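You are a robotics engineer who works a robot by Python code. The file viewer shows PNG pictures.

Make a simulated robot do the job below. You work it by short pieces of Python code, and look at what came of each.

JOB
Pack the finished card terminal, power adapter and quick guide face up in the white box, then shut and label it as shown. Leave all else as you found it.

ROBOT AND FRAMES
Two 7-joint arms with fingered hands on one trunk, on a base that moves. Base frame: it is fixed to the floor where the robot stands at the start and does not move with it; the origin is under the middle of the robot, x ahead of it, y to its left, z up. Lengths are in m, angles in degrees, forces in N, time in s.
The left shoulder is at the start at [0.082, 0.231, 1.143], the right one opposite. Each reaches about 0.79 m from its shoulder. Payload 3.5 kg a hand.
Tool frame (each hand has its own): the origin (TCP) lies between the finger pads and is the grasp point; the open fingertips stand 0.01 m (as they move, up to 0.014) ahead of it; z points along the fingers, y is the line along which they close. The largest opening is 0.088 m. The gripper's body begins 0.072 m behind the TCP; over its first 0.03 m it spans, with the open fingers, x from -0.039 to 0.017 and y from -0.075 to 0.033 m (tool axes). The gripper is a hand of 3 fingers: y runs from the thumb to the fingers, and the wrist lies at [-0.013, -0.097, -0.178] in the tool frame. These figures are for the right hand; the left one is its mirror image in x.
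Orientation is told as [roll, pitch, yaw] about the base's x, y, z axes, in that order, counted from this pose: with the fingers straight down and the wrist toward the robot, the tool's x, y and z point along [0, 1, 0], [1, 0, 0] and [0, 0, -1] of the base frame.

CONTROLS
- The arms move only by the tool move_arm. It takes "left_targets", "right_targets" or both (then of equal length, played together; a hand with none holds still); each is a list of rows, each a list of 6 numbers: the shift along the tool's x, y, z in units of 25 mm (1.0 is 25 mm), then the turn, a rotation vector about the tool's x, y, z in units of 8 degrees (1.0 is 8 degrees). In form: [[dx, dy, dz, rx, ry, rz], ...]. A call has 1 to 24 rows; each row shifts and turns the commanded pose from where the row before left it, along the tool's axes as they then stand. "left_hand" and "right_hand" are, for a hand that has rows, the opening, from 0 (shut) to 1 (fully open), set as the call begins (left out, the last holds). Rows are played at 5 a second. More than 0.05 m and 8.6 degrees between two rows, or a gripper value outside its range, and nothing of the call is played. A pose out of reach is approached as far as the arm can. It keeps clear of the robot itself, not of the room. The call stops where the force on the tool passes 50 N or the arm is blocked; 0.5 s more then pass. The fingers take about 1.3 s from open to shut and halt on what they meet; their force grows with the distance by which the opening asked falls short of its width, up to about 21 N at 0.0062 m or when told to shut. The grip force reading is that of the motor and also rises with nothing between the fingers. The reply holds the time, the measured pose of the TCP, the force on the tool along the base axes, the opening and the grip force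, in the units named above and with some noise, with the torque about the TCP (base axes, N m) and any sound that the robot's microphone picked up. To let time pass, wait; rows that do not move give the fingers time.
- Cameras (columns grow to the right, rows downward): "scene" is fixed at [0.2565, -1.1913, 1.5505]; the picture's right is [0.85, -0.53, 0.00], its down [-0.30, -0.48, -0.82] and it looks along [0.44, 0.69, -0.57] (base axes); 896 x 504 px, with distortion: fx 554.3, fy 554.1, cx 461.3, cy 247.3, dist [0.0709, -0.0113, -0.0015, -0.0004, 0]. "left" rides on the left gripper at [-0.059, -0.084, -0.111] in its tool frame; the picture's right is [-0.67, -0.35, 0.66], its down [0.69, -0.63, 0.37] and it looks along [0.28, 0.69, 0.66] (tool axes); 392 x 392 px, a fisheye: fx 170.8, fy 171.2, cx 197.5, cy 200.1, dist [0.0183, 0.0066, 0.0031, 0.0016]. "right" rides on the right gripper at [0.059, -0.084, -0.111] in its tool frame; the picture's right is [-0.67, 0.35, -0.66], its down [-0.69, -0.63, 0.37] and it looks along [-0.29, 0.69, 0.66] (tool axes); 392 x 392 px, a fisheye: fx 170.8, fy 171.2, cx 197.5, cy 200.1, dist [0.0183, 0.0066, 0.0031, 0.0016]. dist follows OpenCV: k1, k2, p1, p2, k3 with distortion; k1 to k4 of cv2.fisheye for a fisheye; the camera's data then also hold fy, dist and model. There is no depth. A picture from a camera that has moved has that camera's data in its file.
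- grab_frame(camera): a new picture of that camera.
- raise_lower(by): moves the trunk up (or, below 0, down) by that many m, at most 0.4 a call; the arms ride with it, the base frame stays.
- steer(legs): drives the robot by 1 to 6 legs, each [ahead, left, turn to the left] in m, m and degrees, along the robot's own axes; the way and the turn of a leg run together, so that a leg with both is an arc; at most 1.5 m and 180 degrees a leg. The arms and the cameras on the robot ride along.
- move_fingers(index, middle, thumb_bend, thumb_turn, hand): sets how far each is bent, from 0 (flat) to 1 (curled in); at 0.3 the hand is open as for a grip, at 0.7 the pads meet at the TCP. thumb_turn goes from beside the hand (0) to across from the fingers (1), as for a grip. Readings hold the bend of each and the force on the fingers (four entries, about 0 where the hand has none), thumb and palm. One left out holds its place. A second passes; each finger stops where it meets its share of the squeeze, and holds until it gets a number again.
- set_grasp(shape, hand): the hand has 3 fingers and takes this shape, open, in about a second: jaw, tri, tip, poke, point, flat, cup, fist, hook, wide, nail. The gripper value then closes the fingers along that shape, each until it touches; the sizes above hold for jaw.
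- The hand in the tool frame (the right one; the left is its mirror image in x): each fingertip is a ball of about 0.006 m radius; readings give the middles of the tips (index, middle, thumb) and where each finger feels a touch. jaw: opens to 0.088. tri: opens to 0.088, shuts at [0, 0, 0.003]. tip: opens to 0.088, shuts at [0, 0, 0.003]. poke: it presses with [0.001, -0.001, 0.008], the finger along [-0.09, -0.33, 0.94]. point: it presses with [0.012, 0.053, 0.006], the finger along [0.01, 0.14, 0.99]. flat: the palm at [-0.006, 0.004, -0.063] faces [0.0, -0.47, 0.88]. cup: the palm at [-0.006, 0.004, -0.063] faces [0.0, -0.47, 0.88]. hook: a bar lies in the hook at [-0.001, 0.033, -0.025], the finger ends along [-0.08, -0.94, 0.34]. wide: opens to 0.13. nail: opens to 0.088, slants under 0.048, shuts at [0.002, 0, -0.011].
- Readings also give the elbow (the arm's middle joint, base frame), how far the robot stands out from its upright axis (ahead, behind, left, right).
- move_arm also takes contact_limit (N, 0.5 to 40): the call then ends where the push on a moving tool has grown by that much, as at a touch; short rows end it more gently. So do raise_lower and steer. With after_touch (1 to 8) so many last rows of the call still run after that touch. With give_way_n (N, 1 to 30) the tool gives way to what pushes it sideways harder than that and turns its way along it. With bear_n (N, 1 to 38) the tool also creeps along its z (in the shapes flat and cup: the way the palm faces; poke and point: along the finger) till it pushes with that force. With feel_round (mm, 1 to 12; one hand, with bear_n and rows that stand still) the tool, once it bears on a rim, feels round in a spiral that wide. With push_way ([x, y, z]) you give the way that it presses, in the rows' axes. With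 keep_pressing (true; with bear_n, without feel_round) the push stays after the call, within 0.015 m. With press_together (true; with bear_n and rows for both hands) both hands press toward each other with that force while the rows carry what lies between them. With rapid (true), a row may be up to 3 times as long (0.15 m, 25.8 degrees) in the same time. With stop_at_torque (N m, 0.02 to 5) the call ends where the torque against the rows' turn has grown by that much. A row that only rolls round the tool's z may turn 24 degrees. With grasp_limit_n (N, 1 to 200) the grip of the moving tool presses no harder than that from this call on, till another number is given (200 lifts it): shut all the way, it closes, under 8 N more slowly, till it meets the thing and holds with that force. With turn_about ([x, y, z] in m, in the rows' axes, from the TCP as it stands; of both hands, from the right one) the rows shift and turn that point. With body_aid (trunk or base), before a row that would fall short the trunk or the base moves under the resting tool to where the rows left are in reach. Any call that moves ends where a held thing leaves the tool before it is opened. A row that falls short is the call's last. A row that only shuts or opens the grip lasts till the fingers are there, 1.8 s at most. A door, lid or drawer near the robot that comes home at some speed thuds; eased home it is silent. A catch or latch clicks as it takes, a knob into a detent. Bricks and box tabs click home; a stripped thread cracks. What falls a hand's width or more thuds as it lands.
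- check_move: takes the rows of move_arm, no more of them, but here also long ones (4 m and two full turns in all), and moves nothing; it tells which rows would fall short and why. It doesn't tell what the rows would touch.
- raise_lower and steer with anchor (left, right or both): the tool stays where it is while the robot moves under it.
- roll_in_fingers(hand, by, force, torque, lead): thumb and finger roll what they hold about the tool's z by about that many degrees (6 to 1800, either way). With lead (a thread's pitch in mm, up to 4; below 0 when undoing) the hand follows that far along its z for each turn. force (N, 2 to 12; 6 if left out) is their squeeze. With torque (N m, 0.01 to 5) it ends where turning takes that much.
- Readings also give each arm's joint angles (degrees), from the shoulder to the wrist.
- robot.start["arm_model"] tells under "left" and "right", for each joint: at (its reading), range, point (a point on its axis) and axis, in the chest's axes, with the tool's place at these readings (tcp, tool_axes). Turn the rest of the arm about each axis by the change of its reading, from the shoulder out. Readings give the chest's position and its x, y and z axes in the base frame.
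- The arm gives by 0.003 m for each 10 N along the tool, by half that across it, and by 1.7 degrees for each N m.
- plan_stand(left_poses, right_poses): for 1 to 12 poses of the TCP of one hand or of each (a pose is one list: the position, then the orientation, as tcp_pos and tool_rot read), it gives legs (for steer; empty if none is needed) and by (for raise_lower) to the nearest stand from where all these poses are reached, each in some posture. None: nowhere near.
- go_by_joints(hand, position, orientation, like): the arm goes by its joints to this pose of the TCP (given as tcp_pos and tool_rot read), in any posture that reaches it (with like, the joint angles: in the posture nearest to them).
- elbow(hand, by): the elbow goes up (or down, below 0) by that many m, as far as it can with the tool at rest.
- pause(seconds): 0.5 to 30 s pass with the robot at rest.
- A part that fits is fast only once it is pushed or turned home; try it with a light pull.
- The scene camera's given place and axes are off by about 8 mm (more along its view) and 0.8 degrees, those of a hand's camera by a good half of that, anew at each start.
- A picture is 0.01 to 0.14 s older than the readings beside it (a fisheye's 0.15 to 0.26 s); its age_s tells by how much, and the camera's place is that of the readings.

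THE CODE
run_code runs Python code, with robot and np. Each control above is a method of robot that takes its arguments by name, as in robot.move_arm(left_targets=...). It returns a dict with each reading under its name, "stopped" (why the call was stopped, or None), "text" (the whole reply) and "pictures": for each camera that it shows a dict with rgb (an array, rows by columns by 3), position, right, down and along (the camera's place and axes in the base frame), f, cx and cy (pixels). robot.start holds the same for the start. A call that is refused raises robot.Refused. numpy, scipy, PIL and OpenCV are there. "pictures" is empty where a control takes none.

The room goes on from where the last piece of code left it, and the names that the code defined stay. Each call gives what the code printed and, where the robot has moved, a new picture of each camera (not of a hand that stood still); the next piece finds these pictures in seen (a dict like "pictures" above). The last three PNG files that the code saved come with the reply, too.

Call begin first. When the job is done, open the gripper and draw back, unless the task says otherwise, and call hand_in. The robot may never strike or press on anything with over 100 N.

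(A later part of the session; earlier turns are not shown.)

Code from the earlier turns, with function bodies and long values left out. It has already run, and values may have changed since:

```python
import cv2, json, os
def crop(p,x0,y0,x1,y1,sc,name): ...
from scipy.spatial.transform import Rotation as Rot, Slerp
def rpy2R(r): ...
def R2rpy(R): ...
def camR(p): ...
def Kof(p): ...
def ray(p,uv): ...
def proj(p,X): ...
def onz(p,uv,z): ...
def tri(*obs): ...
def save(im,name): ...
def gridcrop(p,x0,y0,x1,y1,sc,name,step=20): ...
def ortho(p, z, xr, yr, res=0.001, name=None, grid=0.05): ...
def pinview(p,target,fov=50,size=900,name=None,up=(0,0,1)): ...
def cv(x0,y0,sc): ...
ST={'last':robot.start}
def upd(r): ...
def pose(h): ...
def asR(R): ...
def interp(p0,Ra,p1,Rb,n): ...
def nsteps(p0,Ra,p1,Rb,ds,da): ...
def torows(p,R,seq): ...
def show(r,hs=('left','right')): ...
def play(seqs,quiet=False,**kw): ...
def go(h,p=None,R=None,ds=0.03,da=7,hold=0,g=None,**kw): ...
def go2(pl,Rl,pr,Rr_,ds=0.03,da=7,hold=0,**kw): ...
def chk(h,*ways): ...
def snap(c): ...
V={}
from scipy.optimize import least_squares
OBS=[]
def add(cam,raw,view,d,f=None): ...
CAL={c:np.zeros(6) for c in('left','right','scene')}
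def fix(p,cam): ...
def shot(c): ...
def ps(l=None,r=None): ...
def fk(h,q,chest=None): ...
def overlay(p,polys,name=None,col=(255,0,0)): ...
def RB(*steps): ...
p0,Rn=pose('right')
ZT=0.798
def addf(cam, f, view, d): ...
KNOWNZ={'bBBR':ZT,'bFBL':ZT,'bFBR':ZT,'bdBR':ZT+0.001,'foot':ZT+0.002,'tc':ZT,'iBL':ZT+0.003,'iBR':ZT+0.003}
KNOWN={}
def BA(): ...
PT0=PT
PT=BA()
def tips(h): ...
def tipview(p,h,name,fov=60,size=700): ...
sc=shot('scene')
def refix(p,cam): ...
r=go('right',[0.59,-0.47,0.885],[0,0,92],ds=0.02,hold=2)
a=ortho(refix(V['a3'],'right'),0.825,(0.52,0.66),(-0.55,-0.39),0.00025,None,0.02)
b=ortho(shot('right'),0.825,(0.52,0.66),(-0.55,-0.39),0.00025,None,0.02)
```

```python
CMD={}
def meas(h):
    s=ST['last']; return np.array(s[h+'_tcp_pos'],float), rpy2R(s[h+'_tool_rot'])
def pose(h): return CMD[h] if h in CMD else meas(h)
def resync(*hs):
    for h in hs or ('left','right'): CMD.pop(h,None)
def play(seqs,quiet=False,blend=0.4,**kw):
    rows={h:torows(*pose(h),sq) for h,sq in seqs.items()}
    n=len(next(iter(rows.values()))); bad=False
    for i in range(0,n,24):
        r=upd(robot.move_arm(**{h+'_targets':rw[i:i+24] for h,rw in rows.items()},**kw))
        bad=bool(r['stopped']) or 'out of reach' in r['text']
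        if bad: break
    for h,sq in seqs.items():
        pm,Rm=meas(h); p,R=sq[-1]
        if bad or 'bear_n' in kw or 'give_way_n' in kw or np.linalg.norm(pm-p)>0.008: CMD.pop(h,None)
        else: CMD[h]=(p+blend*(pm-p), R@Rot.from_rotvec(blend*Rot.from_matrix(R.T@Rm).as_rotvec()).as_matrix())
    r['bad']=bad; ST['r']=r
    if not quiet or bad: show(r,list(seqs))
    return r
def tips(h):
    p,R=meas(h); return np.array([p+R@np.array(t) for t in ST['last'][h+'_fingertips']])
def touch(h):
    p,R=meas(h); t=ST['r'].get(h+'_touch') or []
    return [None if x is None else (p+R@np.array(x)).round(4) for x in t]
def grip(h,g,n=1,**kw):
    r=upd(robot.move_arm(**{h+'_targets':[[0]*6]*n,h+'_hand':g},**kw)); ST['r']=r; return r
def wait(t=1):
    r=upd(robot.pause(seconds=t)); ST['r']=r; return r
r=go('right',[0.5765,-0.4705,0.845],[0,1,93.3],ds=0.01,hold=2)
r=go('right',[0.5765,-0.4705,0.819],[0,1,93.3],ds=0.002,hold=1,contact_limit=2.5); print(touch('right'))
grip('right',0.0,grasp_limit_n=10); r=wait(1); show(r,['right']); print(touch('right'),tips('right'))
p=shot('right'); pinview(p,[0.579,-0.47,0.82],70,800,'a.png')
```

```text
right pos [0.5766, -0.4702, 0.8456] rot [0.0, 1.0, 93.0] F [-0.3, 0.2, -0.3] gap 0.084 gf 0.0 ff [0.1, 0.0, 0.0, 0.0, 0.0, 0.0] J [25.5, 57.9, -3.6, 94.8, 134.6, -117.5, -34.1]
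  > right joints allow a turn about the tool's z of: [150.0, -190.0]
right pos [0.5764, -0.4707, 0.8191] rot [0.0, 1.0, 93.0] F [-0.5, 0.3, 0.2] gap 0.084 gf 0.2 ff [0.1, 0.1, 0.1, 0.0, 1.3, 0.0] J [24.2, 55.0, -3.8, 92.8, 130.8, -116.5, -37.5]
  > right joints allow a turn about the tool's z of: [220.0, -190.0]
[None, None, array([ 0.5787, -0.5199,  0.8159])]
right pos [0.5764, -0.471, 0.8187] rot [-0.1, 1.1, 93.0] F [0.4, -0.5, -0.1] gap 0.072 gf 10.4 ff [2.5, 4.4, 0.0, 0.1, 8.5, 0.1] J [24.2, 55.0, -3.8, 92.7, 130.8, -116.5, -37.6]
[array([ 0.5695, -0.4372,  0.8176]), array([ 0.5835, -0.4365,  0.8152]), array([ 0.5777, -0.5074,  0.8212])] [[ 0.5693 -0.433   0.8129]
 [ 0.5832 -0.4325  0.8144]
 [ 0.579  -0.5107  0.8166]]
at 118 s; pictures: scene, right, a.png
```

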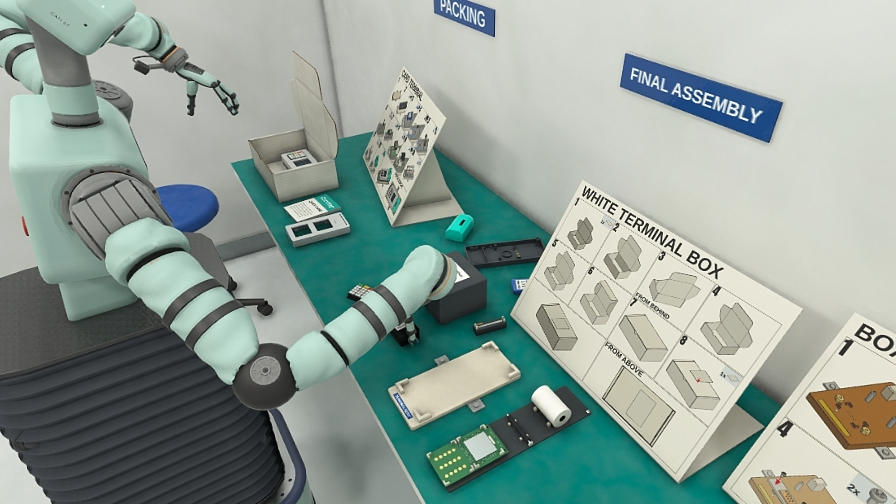

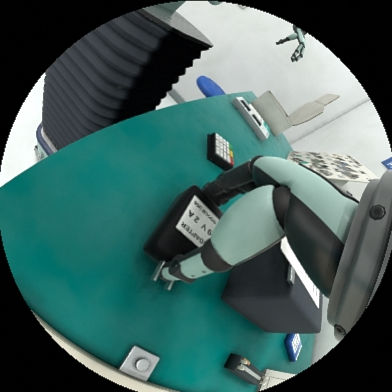

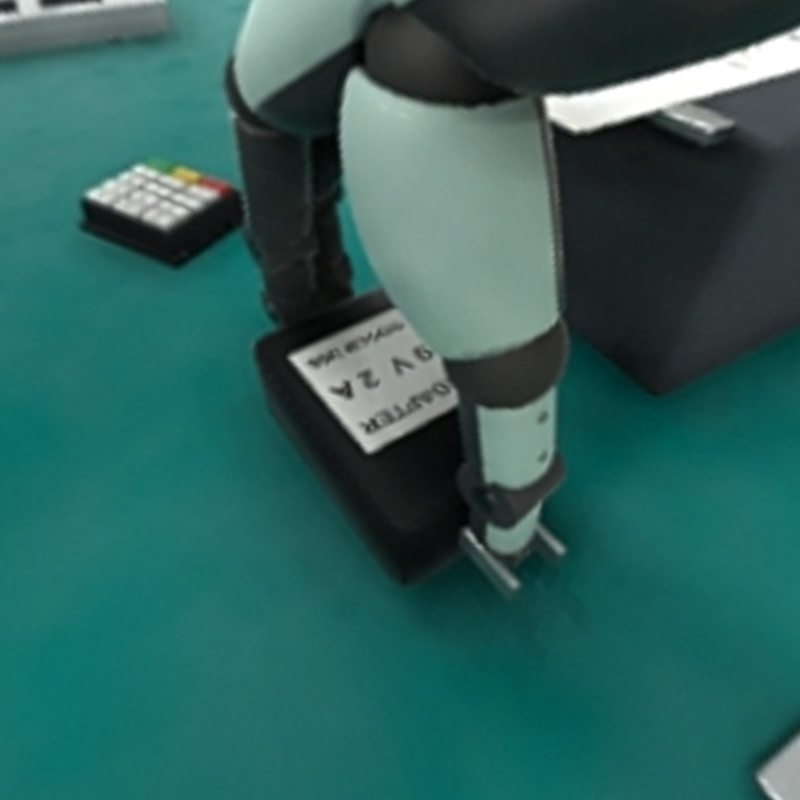

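```python
r=go('right',pose('right')[0]+[0,0,0.006],None,ds=0.002,hold=2); print(r.get('right_touch'))
r=wait(2); show(r,['right']); print(r.get('right_touch'),r.get('right_mean force'))
if not r['stopped'] and r['right_finger_gap']>0.064:
    r=go('right',pose('right')[0]+[-0.015,0,0.02],None,ds=0.004,hold=2); r=wait(2); show(r,['right']); print(r.get('right_touch'),r.get('right_mean force'))
p=shot('right'); pinview(p,meas('right')[0],70,800,'a.png')
```

```text
right pos [0.5776, -0.4703, 0.8253] rot [-0.1, 1.1, 93.0] F [0.0, 0.0, -1.4] gap 0.0719 gf 9.8 ff [2.4, 5.4, 0.0, 0.1, 9.0, 0.1] J [24.5, 55.7, -3.9, 93.1, 131.6, -116.6, -37.0]
  > right joints allow a turn about the tool's z of: [220.0, -190.0]
[[0.0046, 0.034, -0.0001], [-0.0098, 0.0347, 0.0038], [0.001, -0.0371, -0.0008]]
right pos [0.5776, -0.4702, 0.8252] rot [-0.1, 1.1, 93.0] F [0.0, 0.4, -1.1] gap 0.072 gf 9.9 ff [2.2, 5.4, 0.0, 0.0, 8.9, 0.0] J [24.5, 55.7, -3.9, 93.1, 131.6, -116.6, -37.0]
[[0.0051, 0.0346, 0.0003], [-0.009, 0.0339, 0.0031], [-0.0014, -0.0368, -0.0007]] [-0.12, -0.12, -0.9]
right pos [0.5622, -0.4708, 0.8459] rot [-0.1, 1.1, 93.0] F [0.2, -0.1, -1.2] gap 0.0721 gf 9.8 ff [2.3, 5.2, 0.1, 0.0, 9.0, 0.0] J [22.2, 58.3, -1.6, 97.9, 134.7, -117.1, -33.7]
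  > right joints allow a turn about the tool's z of: [150.0, -190.0]
right pos [0.5623, -0.4709, 0.8459] rot [-0.1, 1.1, 93.0] F [-0.7, -0.6, -0.5] gap 0.0729 gf 10.6 ff [2.8, 4.9, 0.1, 0.0, 9.2, 0.0] J [22.2, 58.4, -1.6, 97.9, 134.8, -117.1, -33.7]
[[0.0052, 0.0337, -0.0029], [-0.0087, 0.0339, 0.004], [-0.0001, -0.0375, -0.0011]] [-0.03, -0.07, -0.96]
at 125 s; pictures: scene, right, a.png
```

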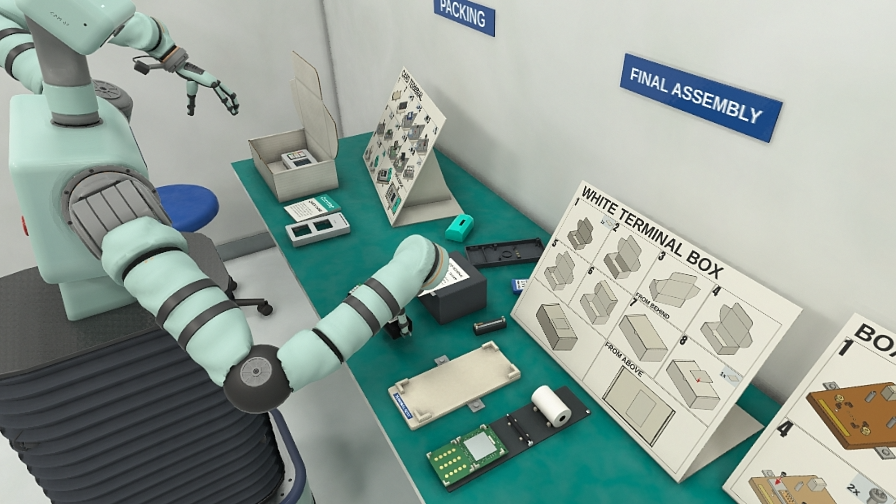

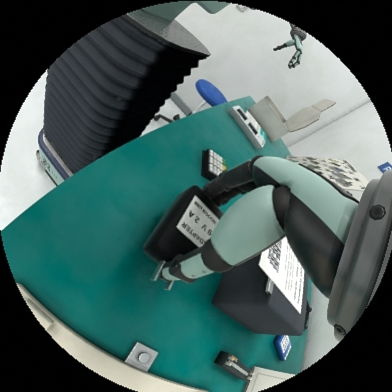

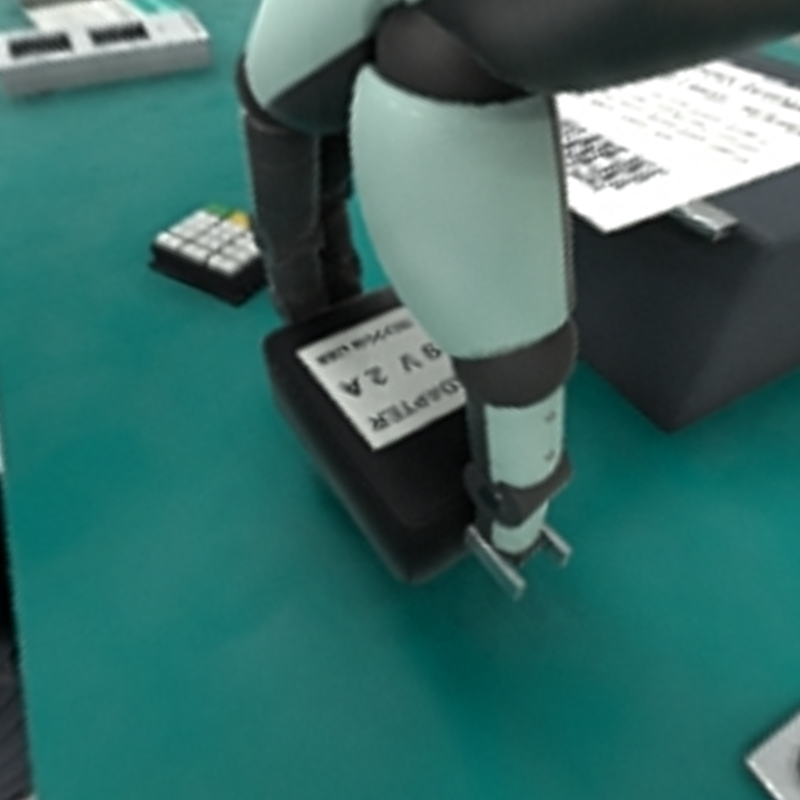

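```python
r=go('right',[0.56,-0.30,0.88],[0,1,88],ds=0.012,quiet=True)
r=upd(robot.steer(legs=[[0,0.29,0]])); resync(); print(r['robot x, y, heading']); show(r,['right'])
r=go('right',[0.575,0.03,0.935],[0,1,88],ds=0.012,quiet=True)
r=go2([0.58,0.60,1.00],[0,0,-55],[0.594,0.29,0.925],[0,1,88],ds=0.015,hold=2)
rim=[PT[k] for k in('bFTR','bFTL','bBTL','bBTR','bFTR')]
p=shot('left'); q=pinview(p,[0.60,0.28,0.88],50,900); overlay(q,[rim],'a.png')
p=shot('right'); ortho(p,0.832,(0.52,0.74),(0.13,0.43),0.0004,'b.png',0.02)
```

```text
[0.1512, 0.1658, -0.8]
right pos [0.5637, -0.0154, 0.8798] rot [0.0, 1.2, 88.0] F [0.2, 0.6, -0.7] gap 0.0719 gf 9.8 ff [2.5, 5.4, 0.0, 0.0, 9.4, 0.0] J [35.4, 49.5, -17.0, 116.9, 118.8, -106.0, -4.9]
left pos [0.5813, 0.6005, 0.9998] rot [0.2, -0.3, -55.0] F [0.1, -0.2, 0.2] gap 0.0876 gf 0.0 ff [0.1, 0.0, 0.0, 0.0, 0.0, 0.0] J [82.0, 114.0, -81.6, 102.3, 158.3, -66.7, -43.8]
right pos [0.5918, 0.2892, 0.9269] rot [-0.2, 0.9, 88.2] F [0.1, -0.7, -1.3] gap 0.0728 gf 10.3 ff [2.9, 5.0, 0.1, 0.0, 9.8, 0.0] J [70.9, 12.3, -43.0, 91.4, 95.6, -97.8, 16.8]
  > left joints allow a turn about the tool's z of: [10.0, -130.0]
  > right joints allow a turn about the tool's z of: [100.0, -90.0]
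at 138 s; pictures: scene, right, left, a.png, b.png
```

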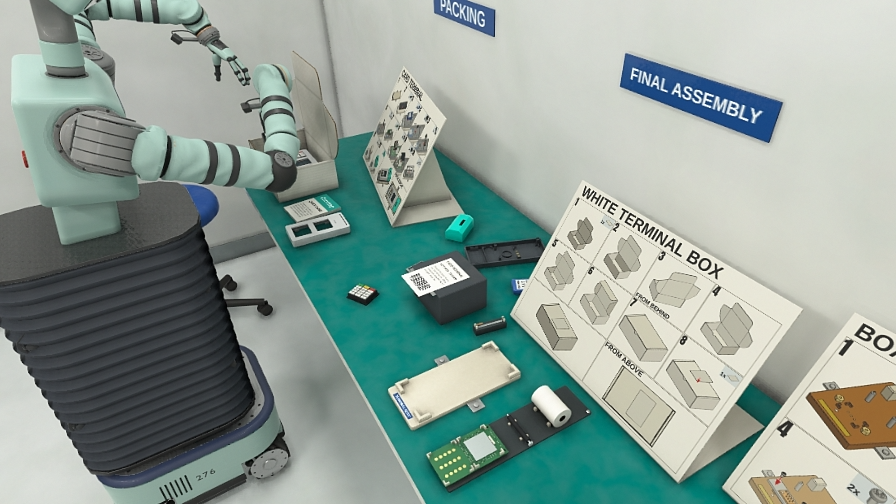

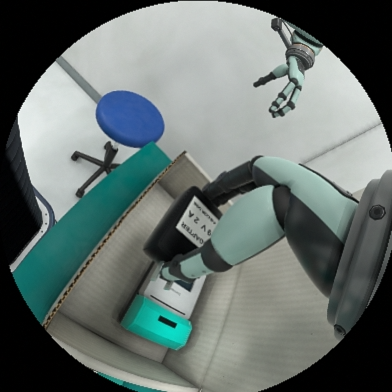

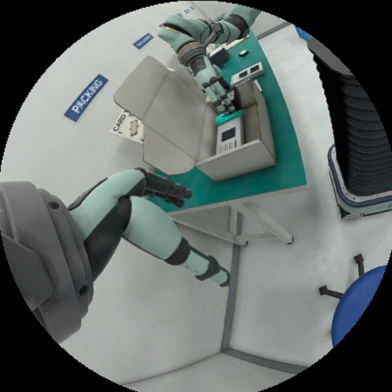

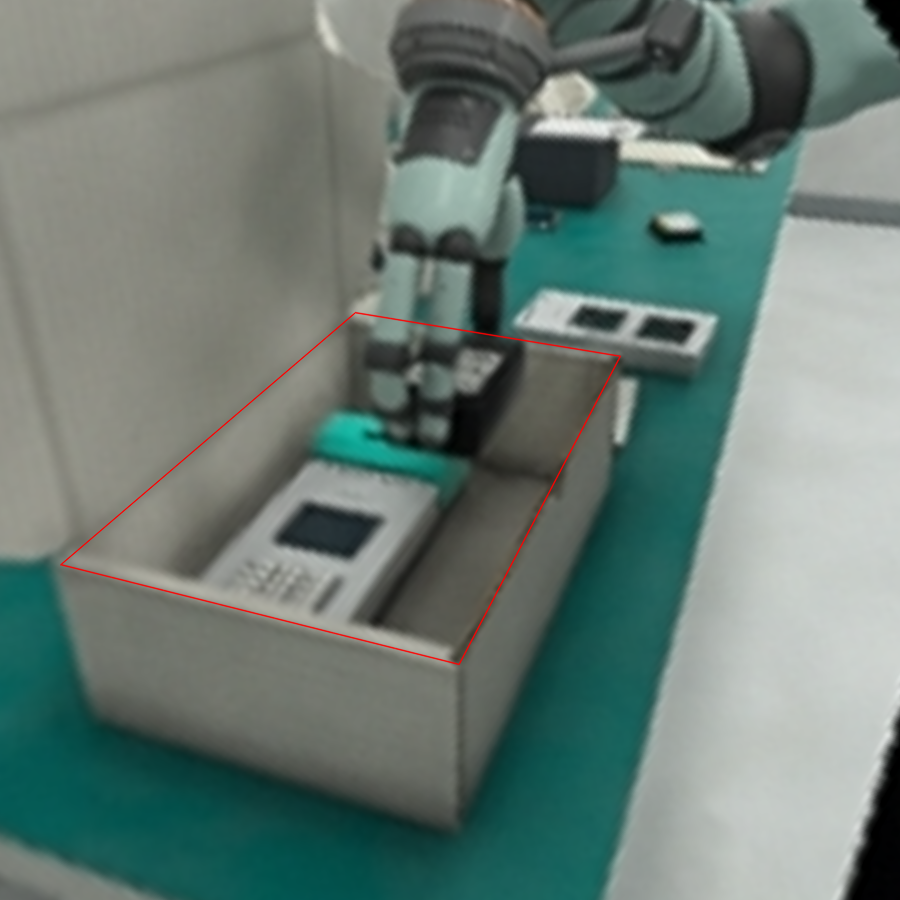

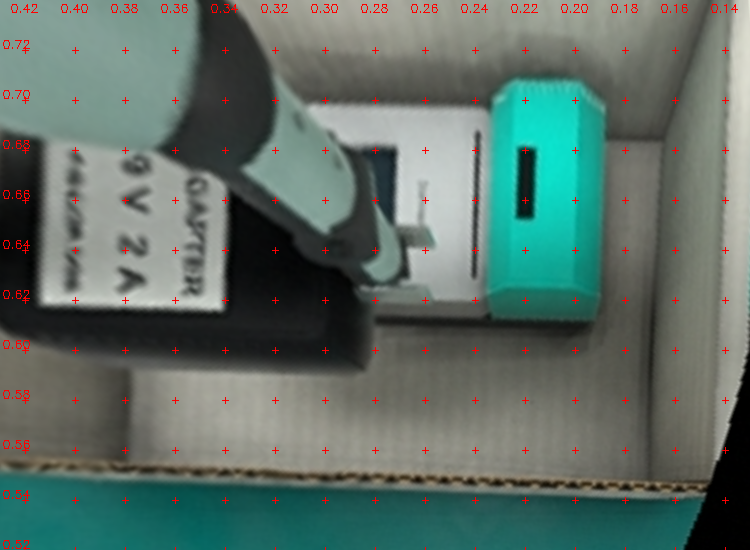

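```python
r=go('right',[0.595,0.295,0.86],[0,1,88],ds=0.01,hold=1,quiet=True)
r=go('right',[0.596,0.295,0.816],[0,1,88],ds=0.002,contact_limit=2.5)
z=meas('right')[0][2]
if z<0.826:
    grip('right',0.95,3); show(ST['r'],['right'])
    r=go('right',[0.596,0.295,0.845],[0,1,88],ds=0.003,hold=1); print(r.get('right_mean force'))
p=shot('right'); pinview(p,[0.60,0.295,0.82],80,800,'a.png')
```

```text
right pos [0.5951, 0.2941, 0.8223] rot [-0.1, 1.0, 88.2] F [-0.3, -1.1, -1.5] gap 0.0726 gf 10.1 ff [2.9, 5.0, 0.0, 0.0, 9.8, 0.0] J [63.3, 11.1, -50.9, 83.7, 85.3, -82.4, 3.0]
STOPPED: stopped in row 22 (right hand): the force on the tool changed by as much as was asked; the commanded pose now lies on the row's line, as far along as the tool got
  > right joints allow a turn about the tool's z of: [90.0, -70.0]
  > stopped in row 22 (right hand): the force on the tool changed by as much as was asked; the commanded pose now lies on the row's line, as far along as the tool got
right pos [0.595, 0.2943, 0.8224] rot [-0.1, 1.0, 88.2] F [-0.4, 1.1, 0.8] gap 0.0718 gf 0.1 ff [3.2, 0.1, 0.0, 0.0, 2.8, 0.1] J [63.4, 11.0, -50.9, 83.6, 85.3, -82.4, 3.0]
  > right joints allow a turn about the tool's z of: [90.0, -70.0]
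right pos [0.5949, 0.2935, 0.8437] rot [-0.1, 1.0, 88.2] F [0.2, 0.1, -1.4] gap 0.0723 gf 0.0 ff [3.8, 0.0, 0.0, 0.0, 4.4, 0.1] J [65.5, 12.0, -50.4, 85.5, 87.6, -84.5, 5.9]
  > right joints allow a turn about the tool's z of: [100.0, -70.0]
None
at 152 s; pictures: scene, right, a.png
```

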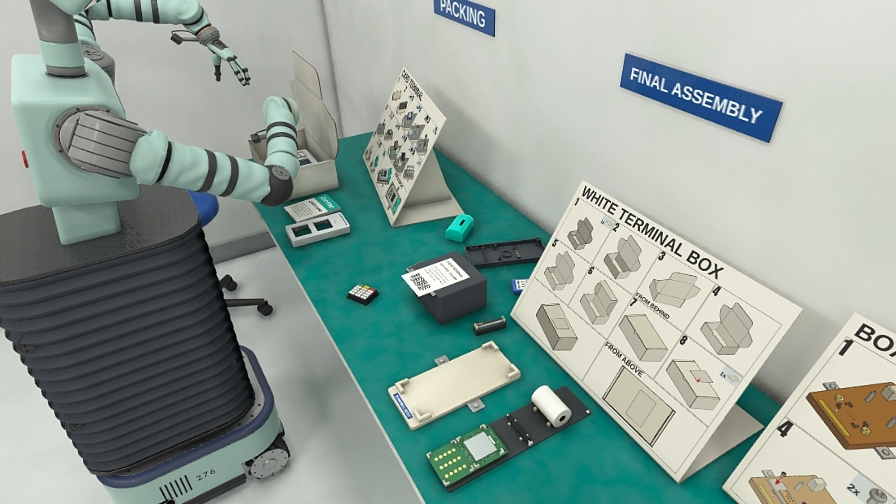

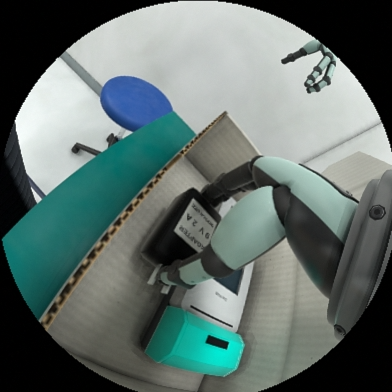

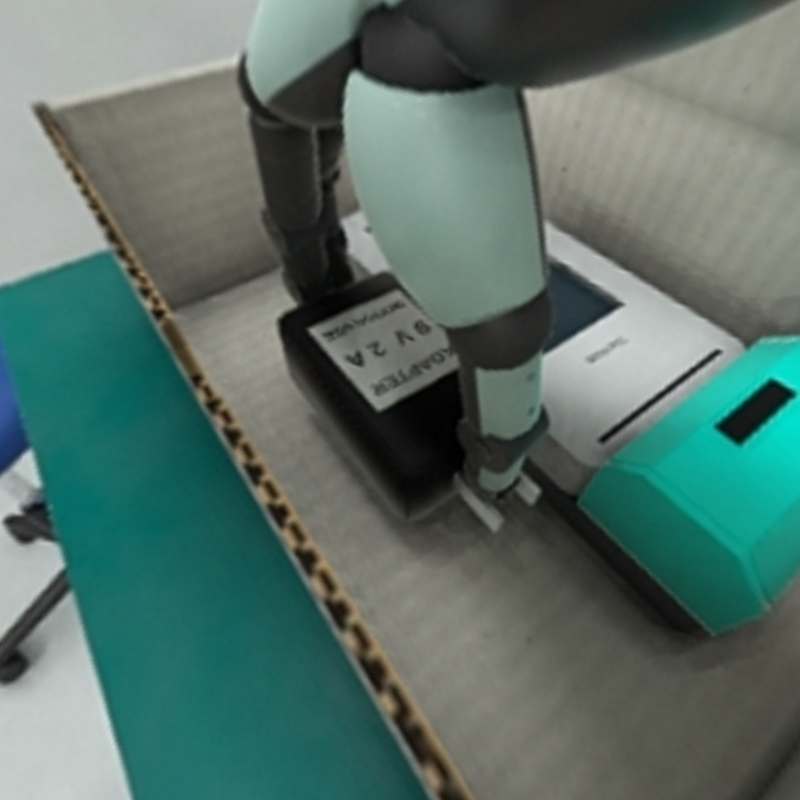

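```python
s=ST['last']; print(s['right_bend'],s['right_fingertips'],s.get('right_touch'))
r=go('right',[0.596,0.295,0.818],[0,1,88],ds=0.002,contact_limit=2.5)
r=grip('right',1.0,1); show(r,['right']); print(r['right_bend'],r['right_fingertips'],r.get('right_touch'))
r=wait(1); show(r,['right']); print(r['right_bend'],r['right_fingertips'],r.get('right_touch'))
p=shot('right'); pinview(p,[0.60,0.295,0.82],60,800,'a.png')
```

```text
[0.41, 0.36, 0.39, 0.98] [[0.0045, 0.0349, 0.005], [-0.0088, 0.0431, 0.0035], [0.0002, -0.0435, 0.002]] [[0.0047, 0.0307, 0.0022], None, [0.0006, -0.0394, 0.0003]]
right pos [0.596, 0.2959, 0.8227] rot [0.1, 1.0, 87.6] F [-0.2, 0.3, 0.4] gap 0.0723 gf 0.1 ff [3.0, 0.0, 0.0, 0.0, 4.0, 0.0] J [63.7, 11.1, -51.2, 83.4, 85.4, -82.2, 3.4]
STOPPED: stopped in row 14 (right hand): the force on the tool changed by as much as was asked; the commanded pose now lies on the row's line, as far along as the tool got
  > right joints allow a turn about the tool's z of: [100.0, -70.0]
  > stopped in row 14 (right hand): the force on the tool changed by as much as was asked; the commanded pose now lies on the row's line, as far along as the tool got
right pos [0.596, 0.296, 0.8228] rot [0.1, 1.0, 87.6] F [0.2, -0.3, -0.4] gap 0.0811 gf 0.1 ff [0.1, 0.0, 0.0, 0.0, 0.1, 0.0] J [63.7, 11.1, -51.2, 83.4, 85.4, -82.2, 3.4]
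  > right joints allow a turn about the tool's z of: [100.0, -70.0]
[0.31, 0.31, 0.35, 0.97] [[0.0054, 0.0472, 0.0029], [-0.0092, 0.0496, 0.0029], [-0.0002, -0.0511, 0.0007]] None
right pos [0.596, 0.296, 0.8228] rot [0.1, 1.0, 87.6] F [0.6, 0.6, -0.1] gap 0.0811 gf 0.0 ff [0.0, 0.0, 0.0, 0.0, 0.2, 0.0] J [63.7, 11.1, -51.2, 83.4, 85.4, -82.2, 3.4]
[0.31, 0.31, 0.35, 0.97] [[0.0054, 0.0472, 0.0029], [-0.0092, 0.0496, 0.0029], [-0.0002, -0.0511, 0.0007]] None
at 163 s; pictures: scene, right, a.png
```

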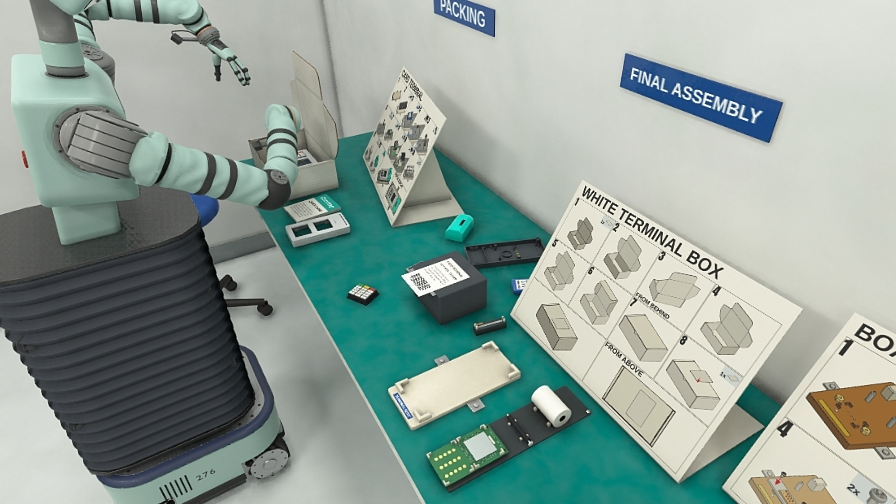

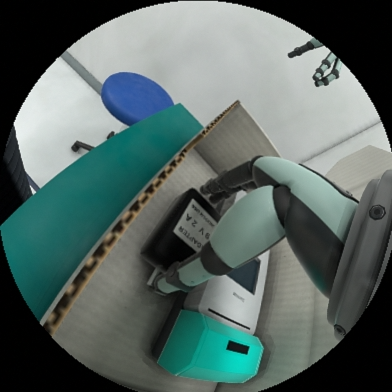

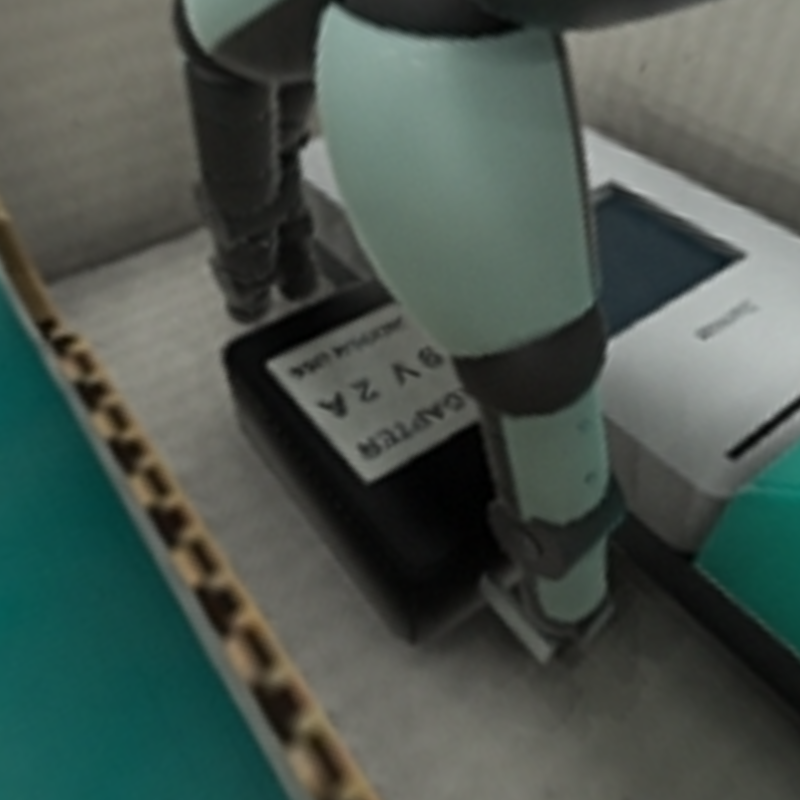

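```python
r=go('right',[0.596,0.294,0.845],[0,1,88],ds=0.003,hold=2)
r=go('right',[0.596,0.285,0.94],[0,1,88],ds=0.015,quiet=True)
r=go('right',[0.60,0.20,0.96],[0,0,40],hold=2,quiet=True)
p=shot('right'); ortho(p,0.830,(0.52,0.74),(0.13,0.43),0.0004,'a.png',0.02)
r=go('right',[0.62,0.05,0.93],[0,5,85],hold=2)
V['g1']=shot('right'); ortho(V['g1'],0.804,(0.48,0.70),(-0.04,0.18),0.0003,'b.png',0.02)
```

```text
right pos [0.5951, 0.2933, 0.8446] rot [0.1, 1.1, 88.1] F [0.1, -0.3, -0.6] gap 0.0811 gf 0.1 ff [0.0, 0.1, 0.1, 0.1, 0.0, 0.0] J [65.9, 12.2, -50.5, 85.3, 88.3, -84.6, 5.8]
  > right joints allow a turn about the tool's z of: [100.0, -70.0]
right pos [0.6188, 0.0492, 0.9301] rot [-0.1, 4.7, 85.1] F [-0.7, 0.6, 0.3] gap 0.0811 gf 0.1 ff [0.0, 0.0, 0.1, 0.0, 0.1, 0.1] J [60.3, 49.4, -35.8, 106.9, 117.4, -98.0, 3.6]
  > right joints allow a turn about the tool's z of: [120.0, -70.0]
at 174 s; pictures: scene, right, a.png, b.png
```

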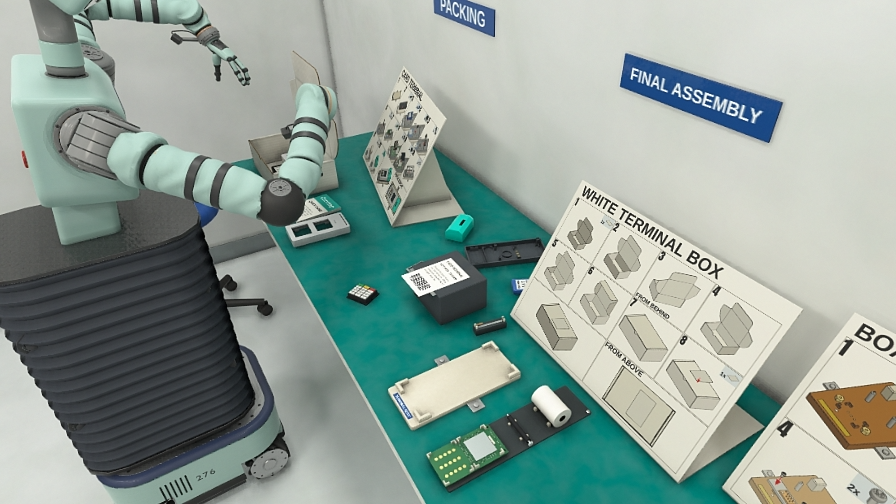

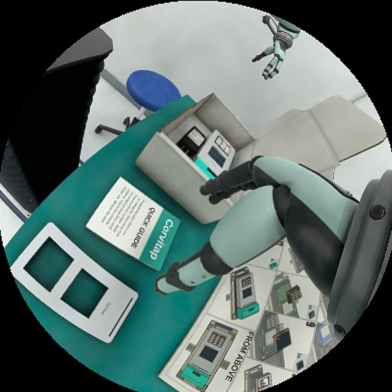

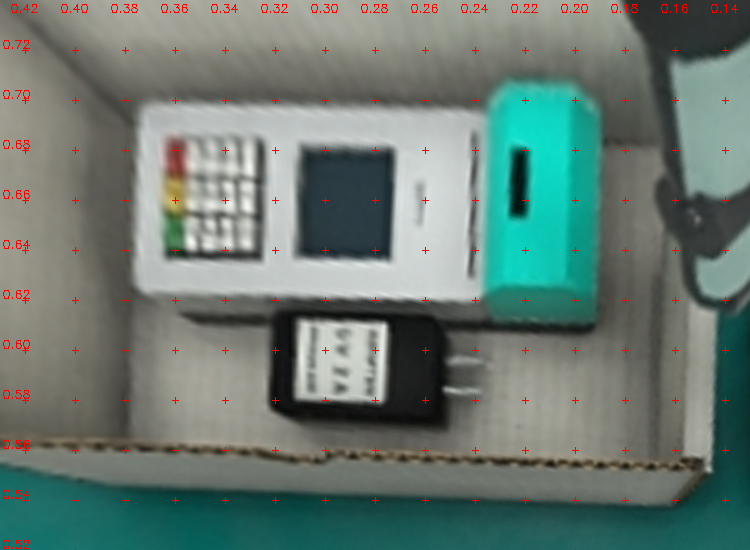

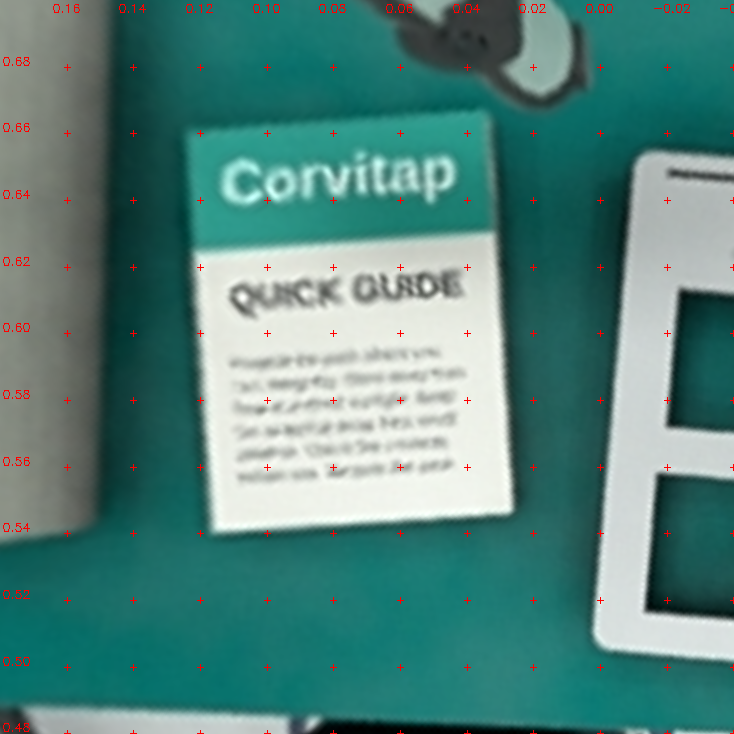

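```python
r=go('right',[0.6025,0.05,0.92],[0,0,93.3],hold=1,quiet=True)
r=upd(robot.set_grasp(shape='wide',hand='right')); print(r['right_finger_gap'],r['right_fingertips'],r['right_bend'])
for g in(0.85,0.78,0.70,0.62,0.80):
    r=grip('right',g,2,grasp_limit_n=200); print(g,r['right_finger_gap'],r['right_fingertips'],r['right_bend'])
sc=shot('scene'); tipview(shot('right'),'right','a.png',70)
```

```text
0.1283 [[0.0048, 0.0693, -0.0106], [-0.0097, 0.0693, -0.0107], [-0.001, -0.0708, -0.0121]] [0.15, 0.16, 0.0, 1.0]
0.85 0.1092 [[0.0042, 0.0597, -0.0045], [-0.0105, 0.062, -0.0032], [-0.0004, -0.0614, -0.0058]] [0.22, 0.23, 0.0, 1.0]
0.78 0.1008 [[0.0045, 0.0561, -0.0022], [-0.0088, 0.0563, 0.0001], [-0.0002, -0.0563, -0.0014]] [0.27, 0.26, 0.06, 0.98]
0.7 0.0899 [[0.0045, 0.0483, 0.0023], [-0.0098, 0.0521, 0.0024], [-0.0002, -0.052, 0.0004]] [0.31, 0.29, 0.23, 0.97]
0.62 0.081 [[0.0045, 0.046, 0.0031], [-0.0088, 0.0462, 0.0031], [-0.0005, -0.0469, 0.0015]] [0.33, 0.34, 0.33, 0.97]
0.8 0.0997 [[0.0047, 0.0536, 0.0006], [-0.0089, 0.0576, -0.0011], [0.0002, -0.0579, -0.0032]] [0.25, 0.25, 0.0, 0.99]
at 184 s; pictures: scene, right, a.png
```

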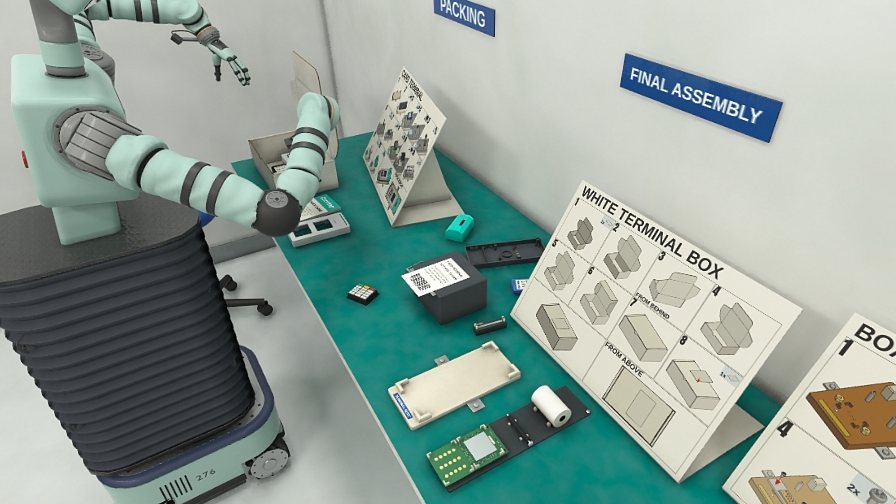

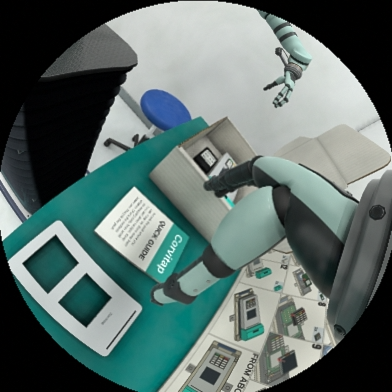

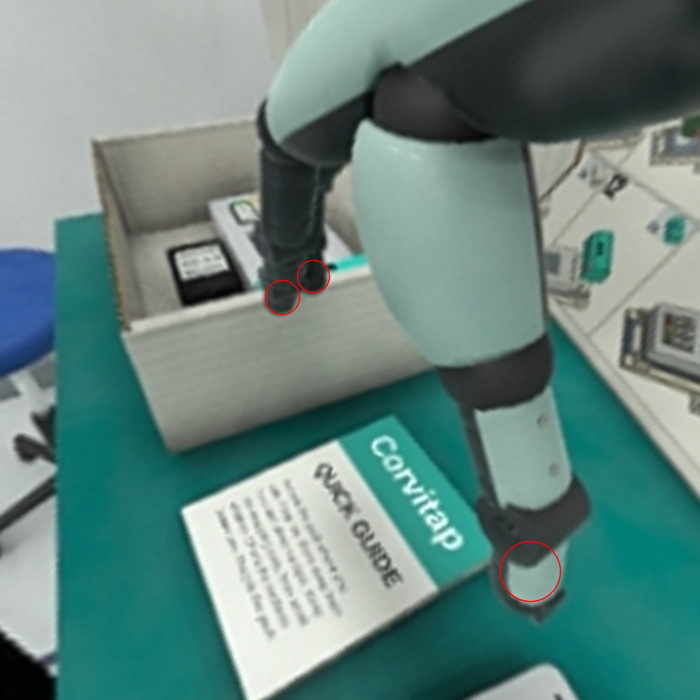

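```python
grip('right',0.77,2)
Rg=[0,-1.3,93.3]
r=go('right',[0.6015,0.0745,0.90],Rg,ds=0.01,hold=1,quiet=True)
r=go('right',[0.6015,0.0745,0.83],Rg,ds=0.006,hold=1,contact_limit=3)
r=go('right',[0.6015,0.0745,0.798],Rg,ds=0.0015,contact_limit=2.5); print(tips('right'),touch('right'))
p=shot('right'); pinview(p,[0.60,0.065,0.80],70,800,'a.png')
```

```text
right pos [0.6008, 0.0728, 0.8283] rot [0.1, -1.2, 93.3] F [0.1, 0.3, -0.5] gap 0.0986 gf 0.0 ff [0.0, 0.0, 0.0, 0.0, 0.0, 0.1] J [46.6, 40.3, -35.2, 102.7, 108.5, -91.7, -15.7]
  > right joints allow a turn about the tool's z of: [140.0, -220.0]
right pos [0.6021, 0.0742, 0.8052] rot [0.0, -1.2, 93.3] F [-0.7, -0.2, 1.2] gap 0.1041 gf 0.0 ff [0.1, 0.7, 0.1, 0.1, 0.8, 0.0] J [44.2, 38.1, -35.0, 100.2, 105.6, -91.0, -19.0]
STOPPED: stopped in row 18 (right hand): the force on the tool changed by as much as was asked; the commanded pose now lies on the row's line, as far along as the tool got
  > right joints allow a turn about the tool's z of: [140.0, -220.0]
  > stopped in row 18 (right hand): the force on the tool changed by as much as was asked; the commanded pose now lies on the row's line, as far along as the tool got
[[0.5944 0.1311 0.8097]
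 [0.6079 0.1308 0.8059]
 [0.6049 0.0164 0.8061]] [None, array([0.6069, 0.1336, 0.8012]), array([0.6045, 0.0174, 0.7999])]
at 193 s; pictures: scene, right, a.png
```

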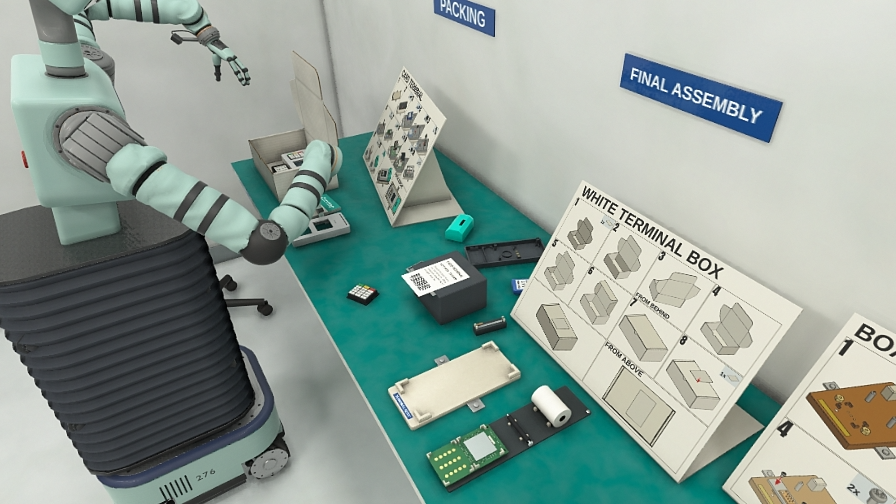

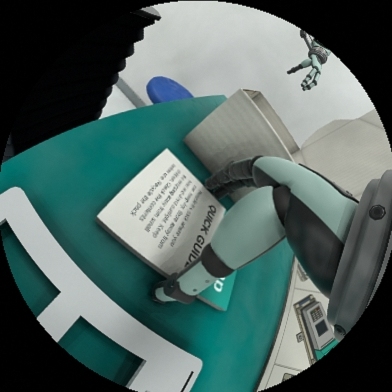

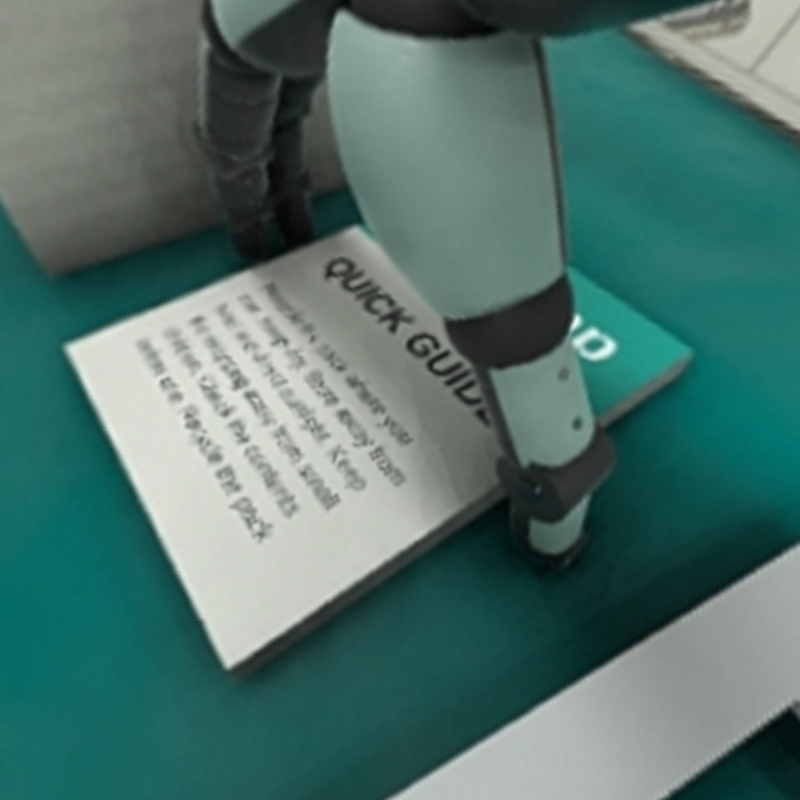

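```python
r=go('right',[0.602,0.0742,0.8068],Rg,ds=0.002,hold=1,quiet=True)
r=grip('right',0.0,1,grasp_limit_n=6); r=wait(1.5); show(r,['right']); print(tips('right'),touch('right'),r.get('right_mean force'))
p=shot('right'); pinview(p,[0.60,0.065,0.80],70,800,'a.png')
```

```text
right pos [0.6022, 0.0746, 0.8082] rot [0.1, -1.0, 93.3] F [-0.5, -0.2, 2.2] gap 0.0974 gf 6.6 ff [0.2, 1.2, 0.0, 0.0, 3.2, 0.0] J [44.5, 38.3, -35.1, 100.5, 105.9, -91.2, -18.5]
[[0.5948 0.1272 0.8103]
 [0.6081 0.1269 0.8074]
 [0.6051 0.0268 0.8062]] [None, array([0.6086, 0.122 , 0.8063]), array([0.6044, 0.0264, 0.803 ])] [-0.21, -0.65, 2.1]
at 196 s; pictures: scene, right, a.png
```

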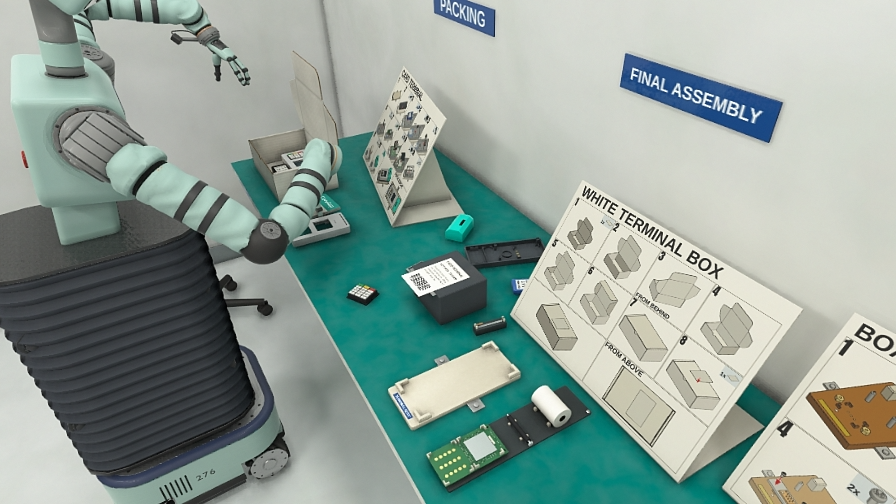

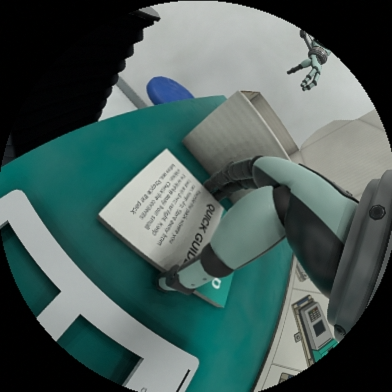

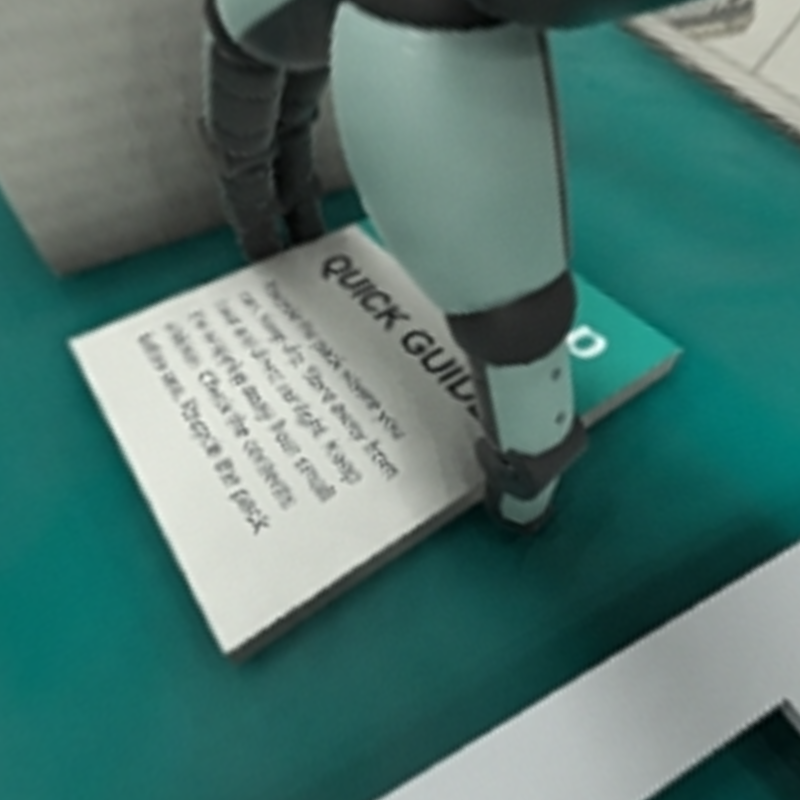

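```python
Rg=[0,0.8,93.3]
r=go('right',[0.602,0.0742,0.8065],Rg,ds=0.002,da=0.7,hold=3); print(tips('right'),touch('right'),r.get('right_mean force'))
r=wait(1); show(r,['right']); print(tips('right'),touch('right'),r.get('right_mean force'))
r=go('right',[0.602,0.0742,0.815],Rg,ds=0.0015,hold=3); print(tips('right'),touch('right'),r.get('right_mean force'))
p=shot('right'); pinview(p,[0.60,0.065,0.80],70,800,'a.png')
```

```text
right pos [0.6019, 0.0755, 0.8087] rot [-0.1, -0.1, 93.1] F [-0.8, 0.8, 5.5] gap 0.0886 gf 5.5 ff [2.3, 4.6, 0.0, 0.1, 5.2, 0.0] J [45.1, 38.4, -35.7, 100.8, 105.4, -91.5, -17.4]
  > right joints allow a turn about the tool's z of: [140.0, -220.0]
[[0.5945 0.1257 0.8078]
 [0.6091 0.1266 0.8059]
 [0.6041 0.027  0.8066]] [array([0.5942, 0.1226, 0.8087]), array([0.6068, 0.1257, 0.8037]), array([0.6047, 0.0329, 0.8079])] [-0.26, -0.62, 4.14]
right pos [0.6017, 0.0754, 0.8088] rot [0.2, 0.2, 93.3] F [-0.1, 0.6, 7.0] gap 0.0886 gf 6.0 ff [2.3, 6.9, 0.1, 0.1, 5.2, 0.0] J [45.3, 38.4, -35.8, 100.6, 105.7, -91.7, -17.3]
[[0.5941 0.1255 0.8076]
 [0.6087 0.1265 0.8057]
 [0.6041 0.0269 0.807 ]] [array([0.5934, 0.1218, 0.8073]), array([0.6078, 0.1266, 0.8026]), array([0.6039, 0.0329, 0.8086])] [-0.23, 1.12, 6.53]
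right pos [0.6005, 0.0743, 0.8134] rot [0.2, 0.7, 93.2] F [-0.5, 0.3, -1.2] gap 0.0883 gf 6.0 ff [1.8, 3.9, 0.0, 0.0, 5.2, 0.1] J [46.0, 39.0, -36.2, 101.5, 105.8, -92.2, -15.8]
  > right joints allow a turn about the tool's z of: [140.0, -220.0]
[[0.593  0.1244 0.8118]
 [0.6067 0.1252 0.8098]
 [0.6028 0.0257 0.812 ]] [array([0.5935, 0.1214, 0.812 ]), array([0.6065, 0.1217, 0.8098]), array([0.6032, 0.0314, 0.8117])] [0.03, 0.31, -0.42]
at 200 s; pictures: scene, right, a.png
```

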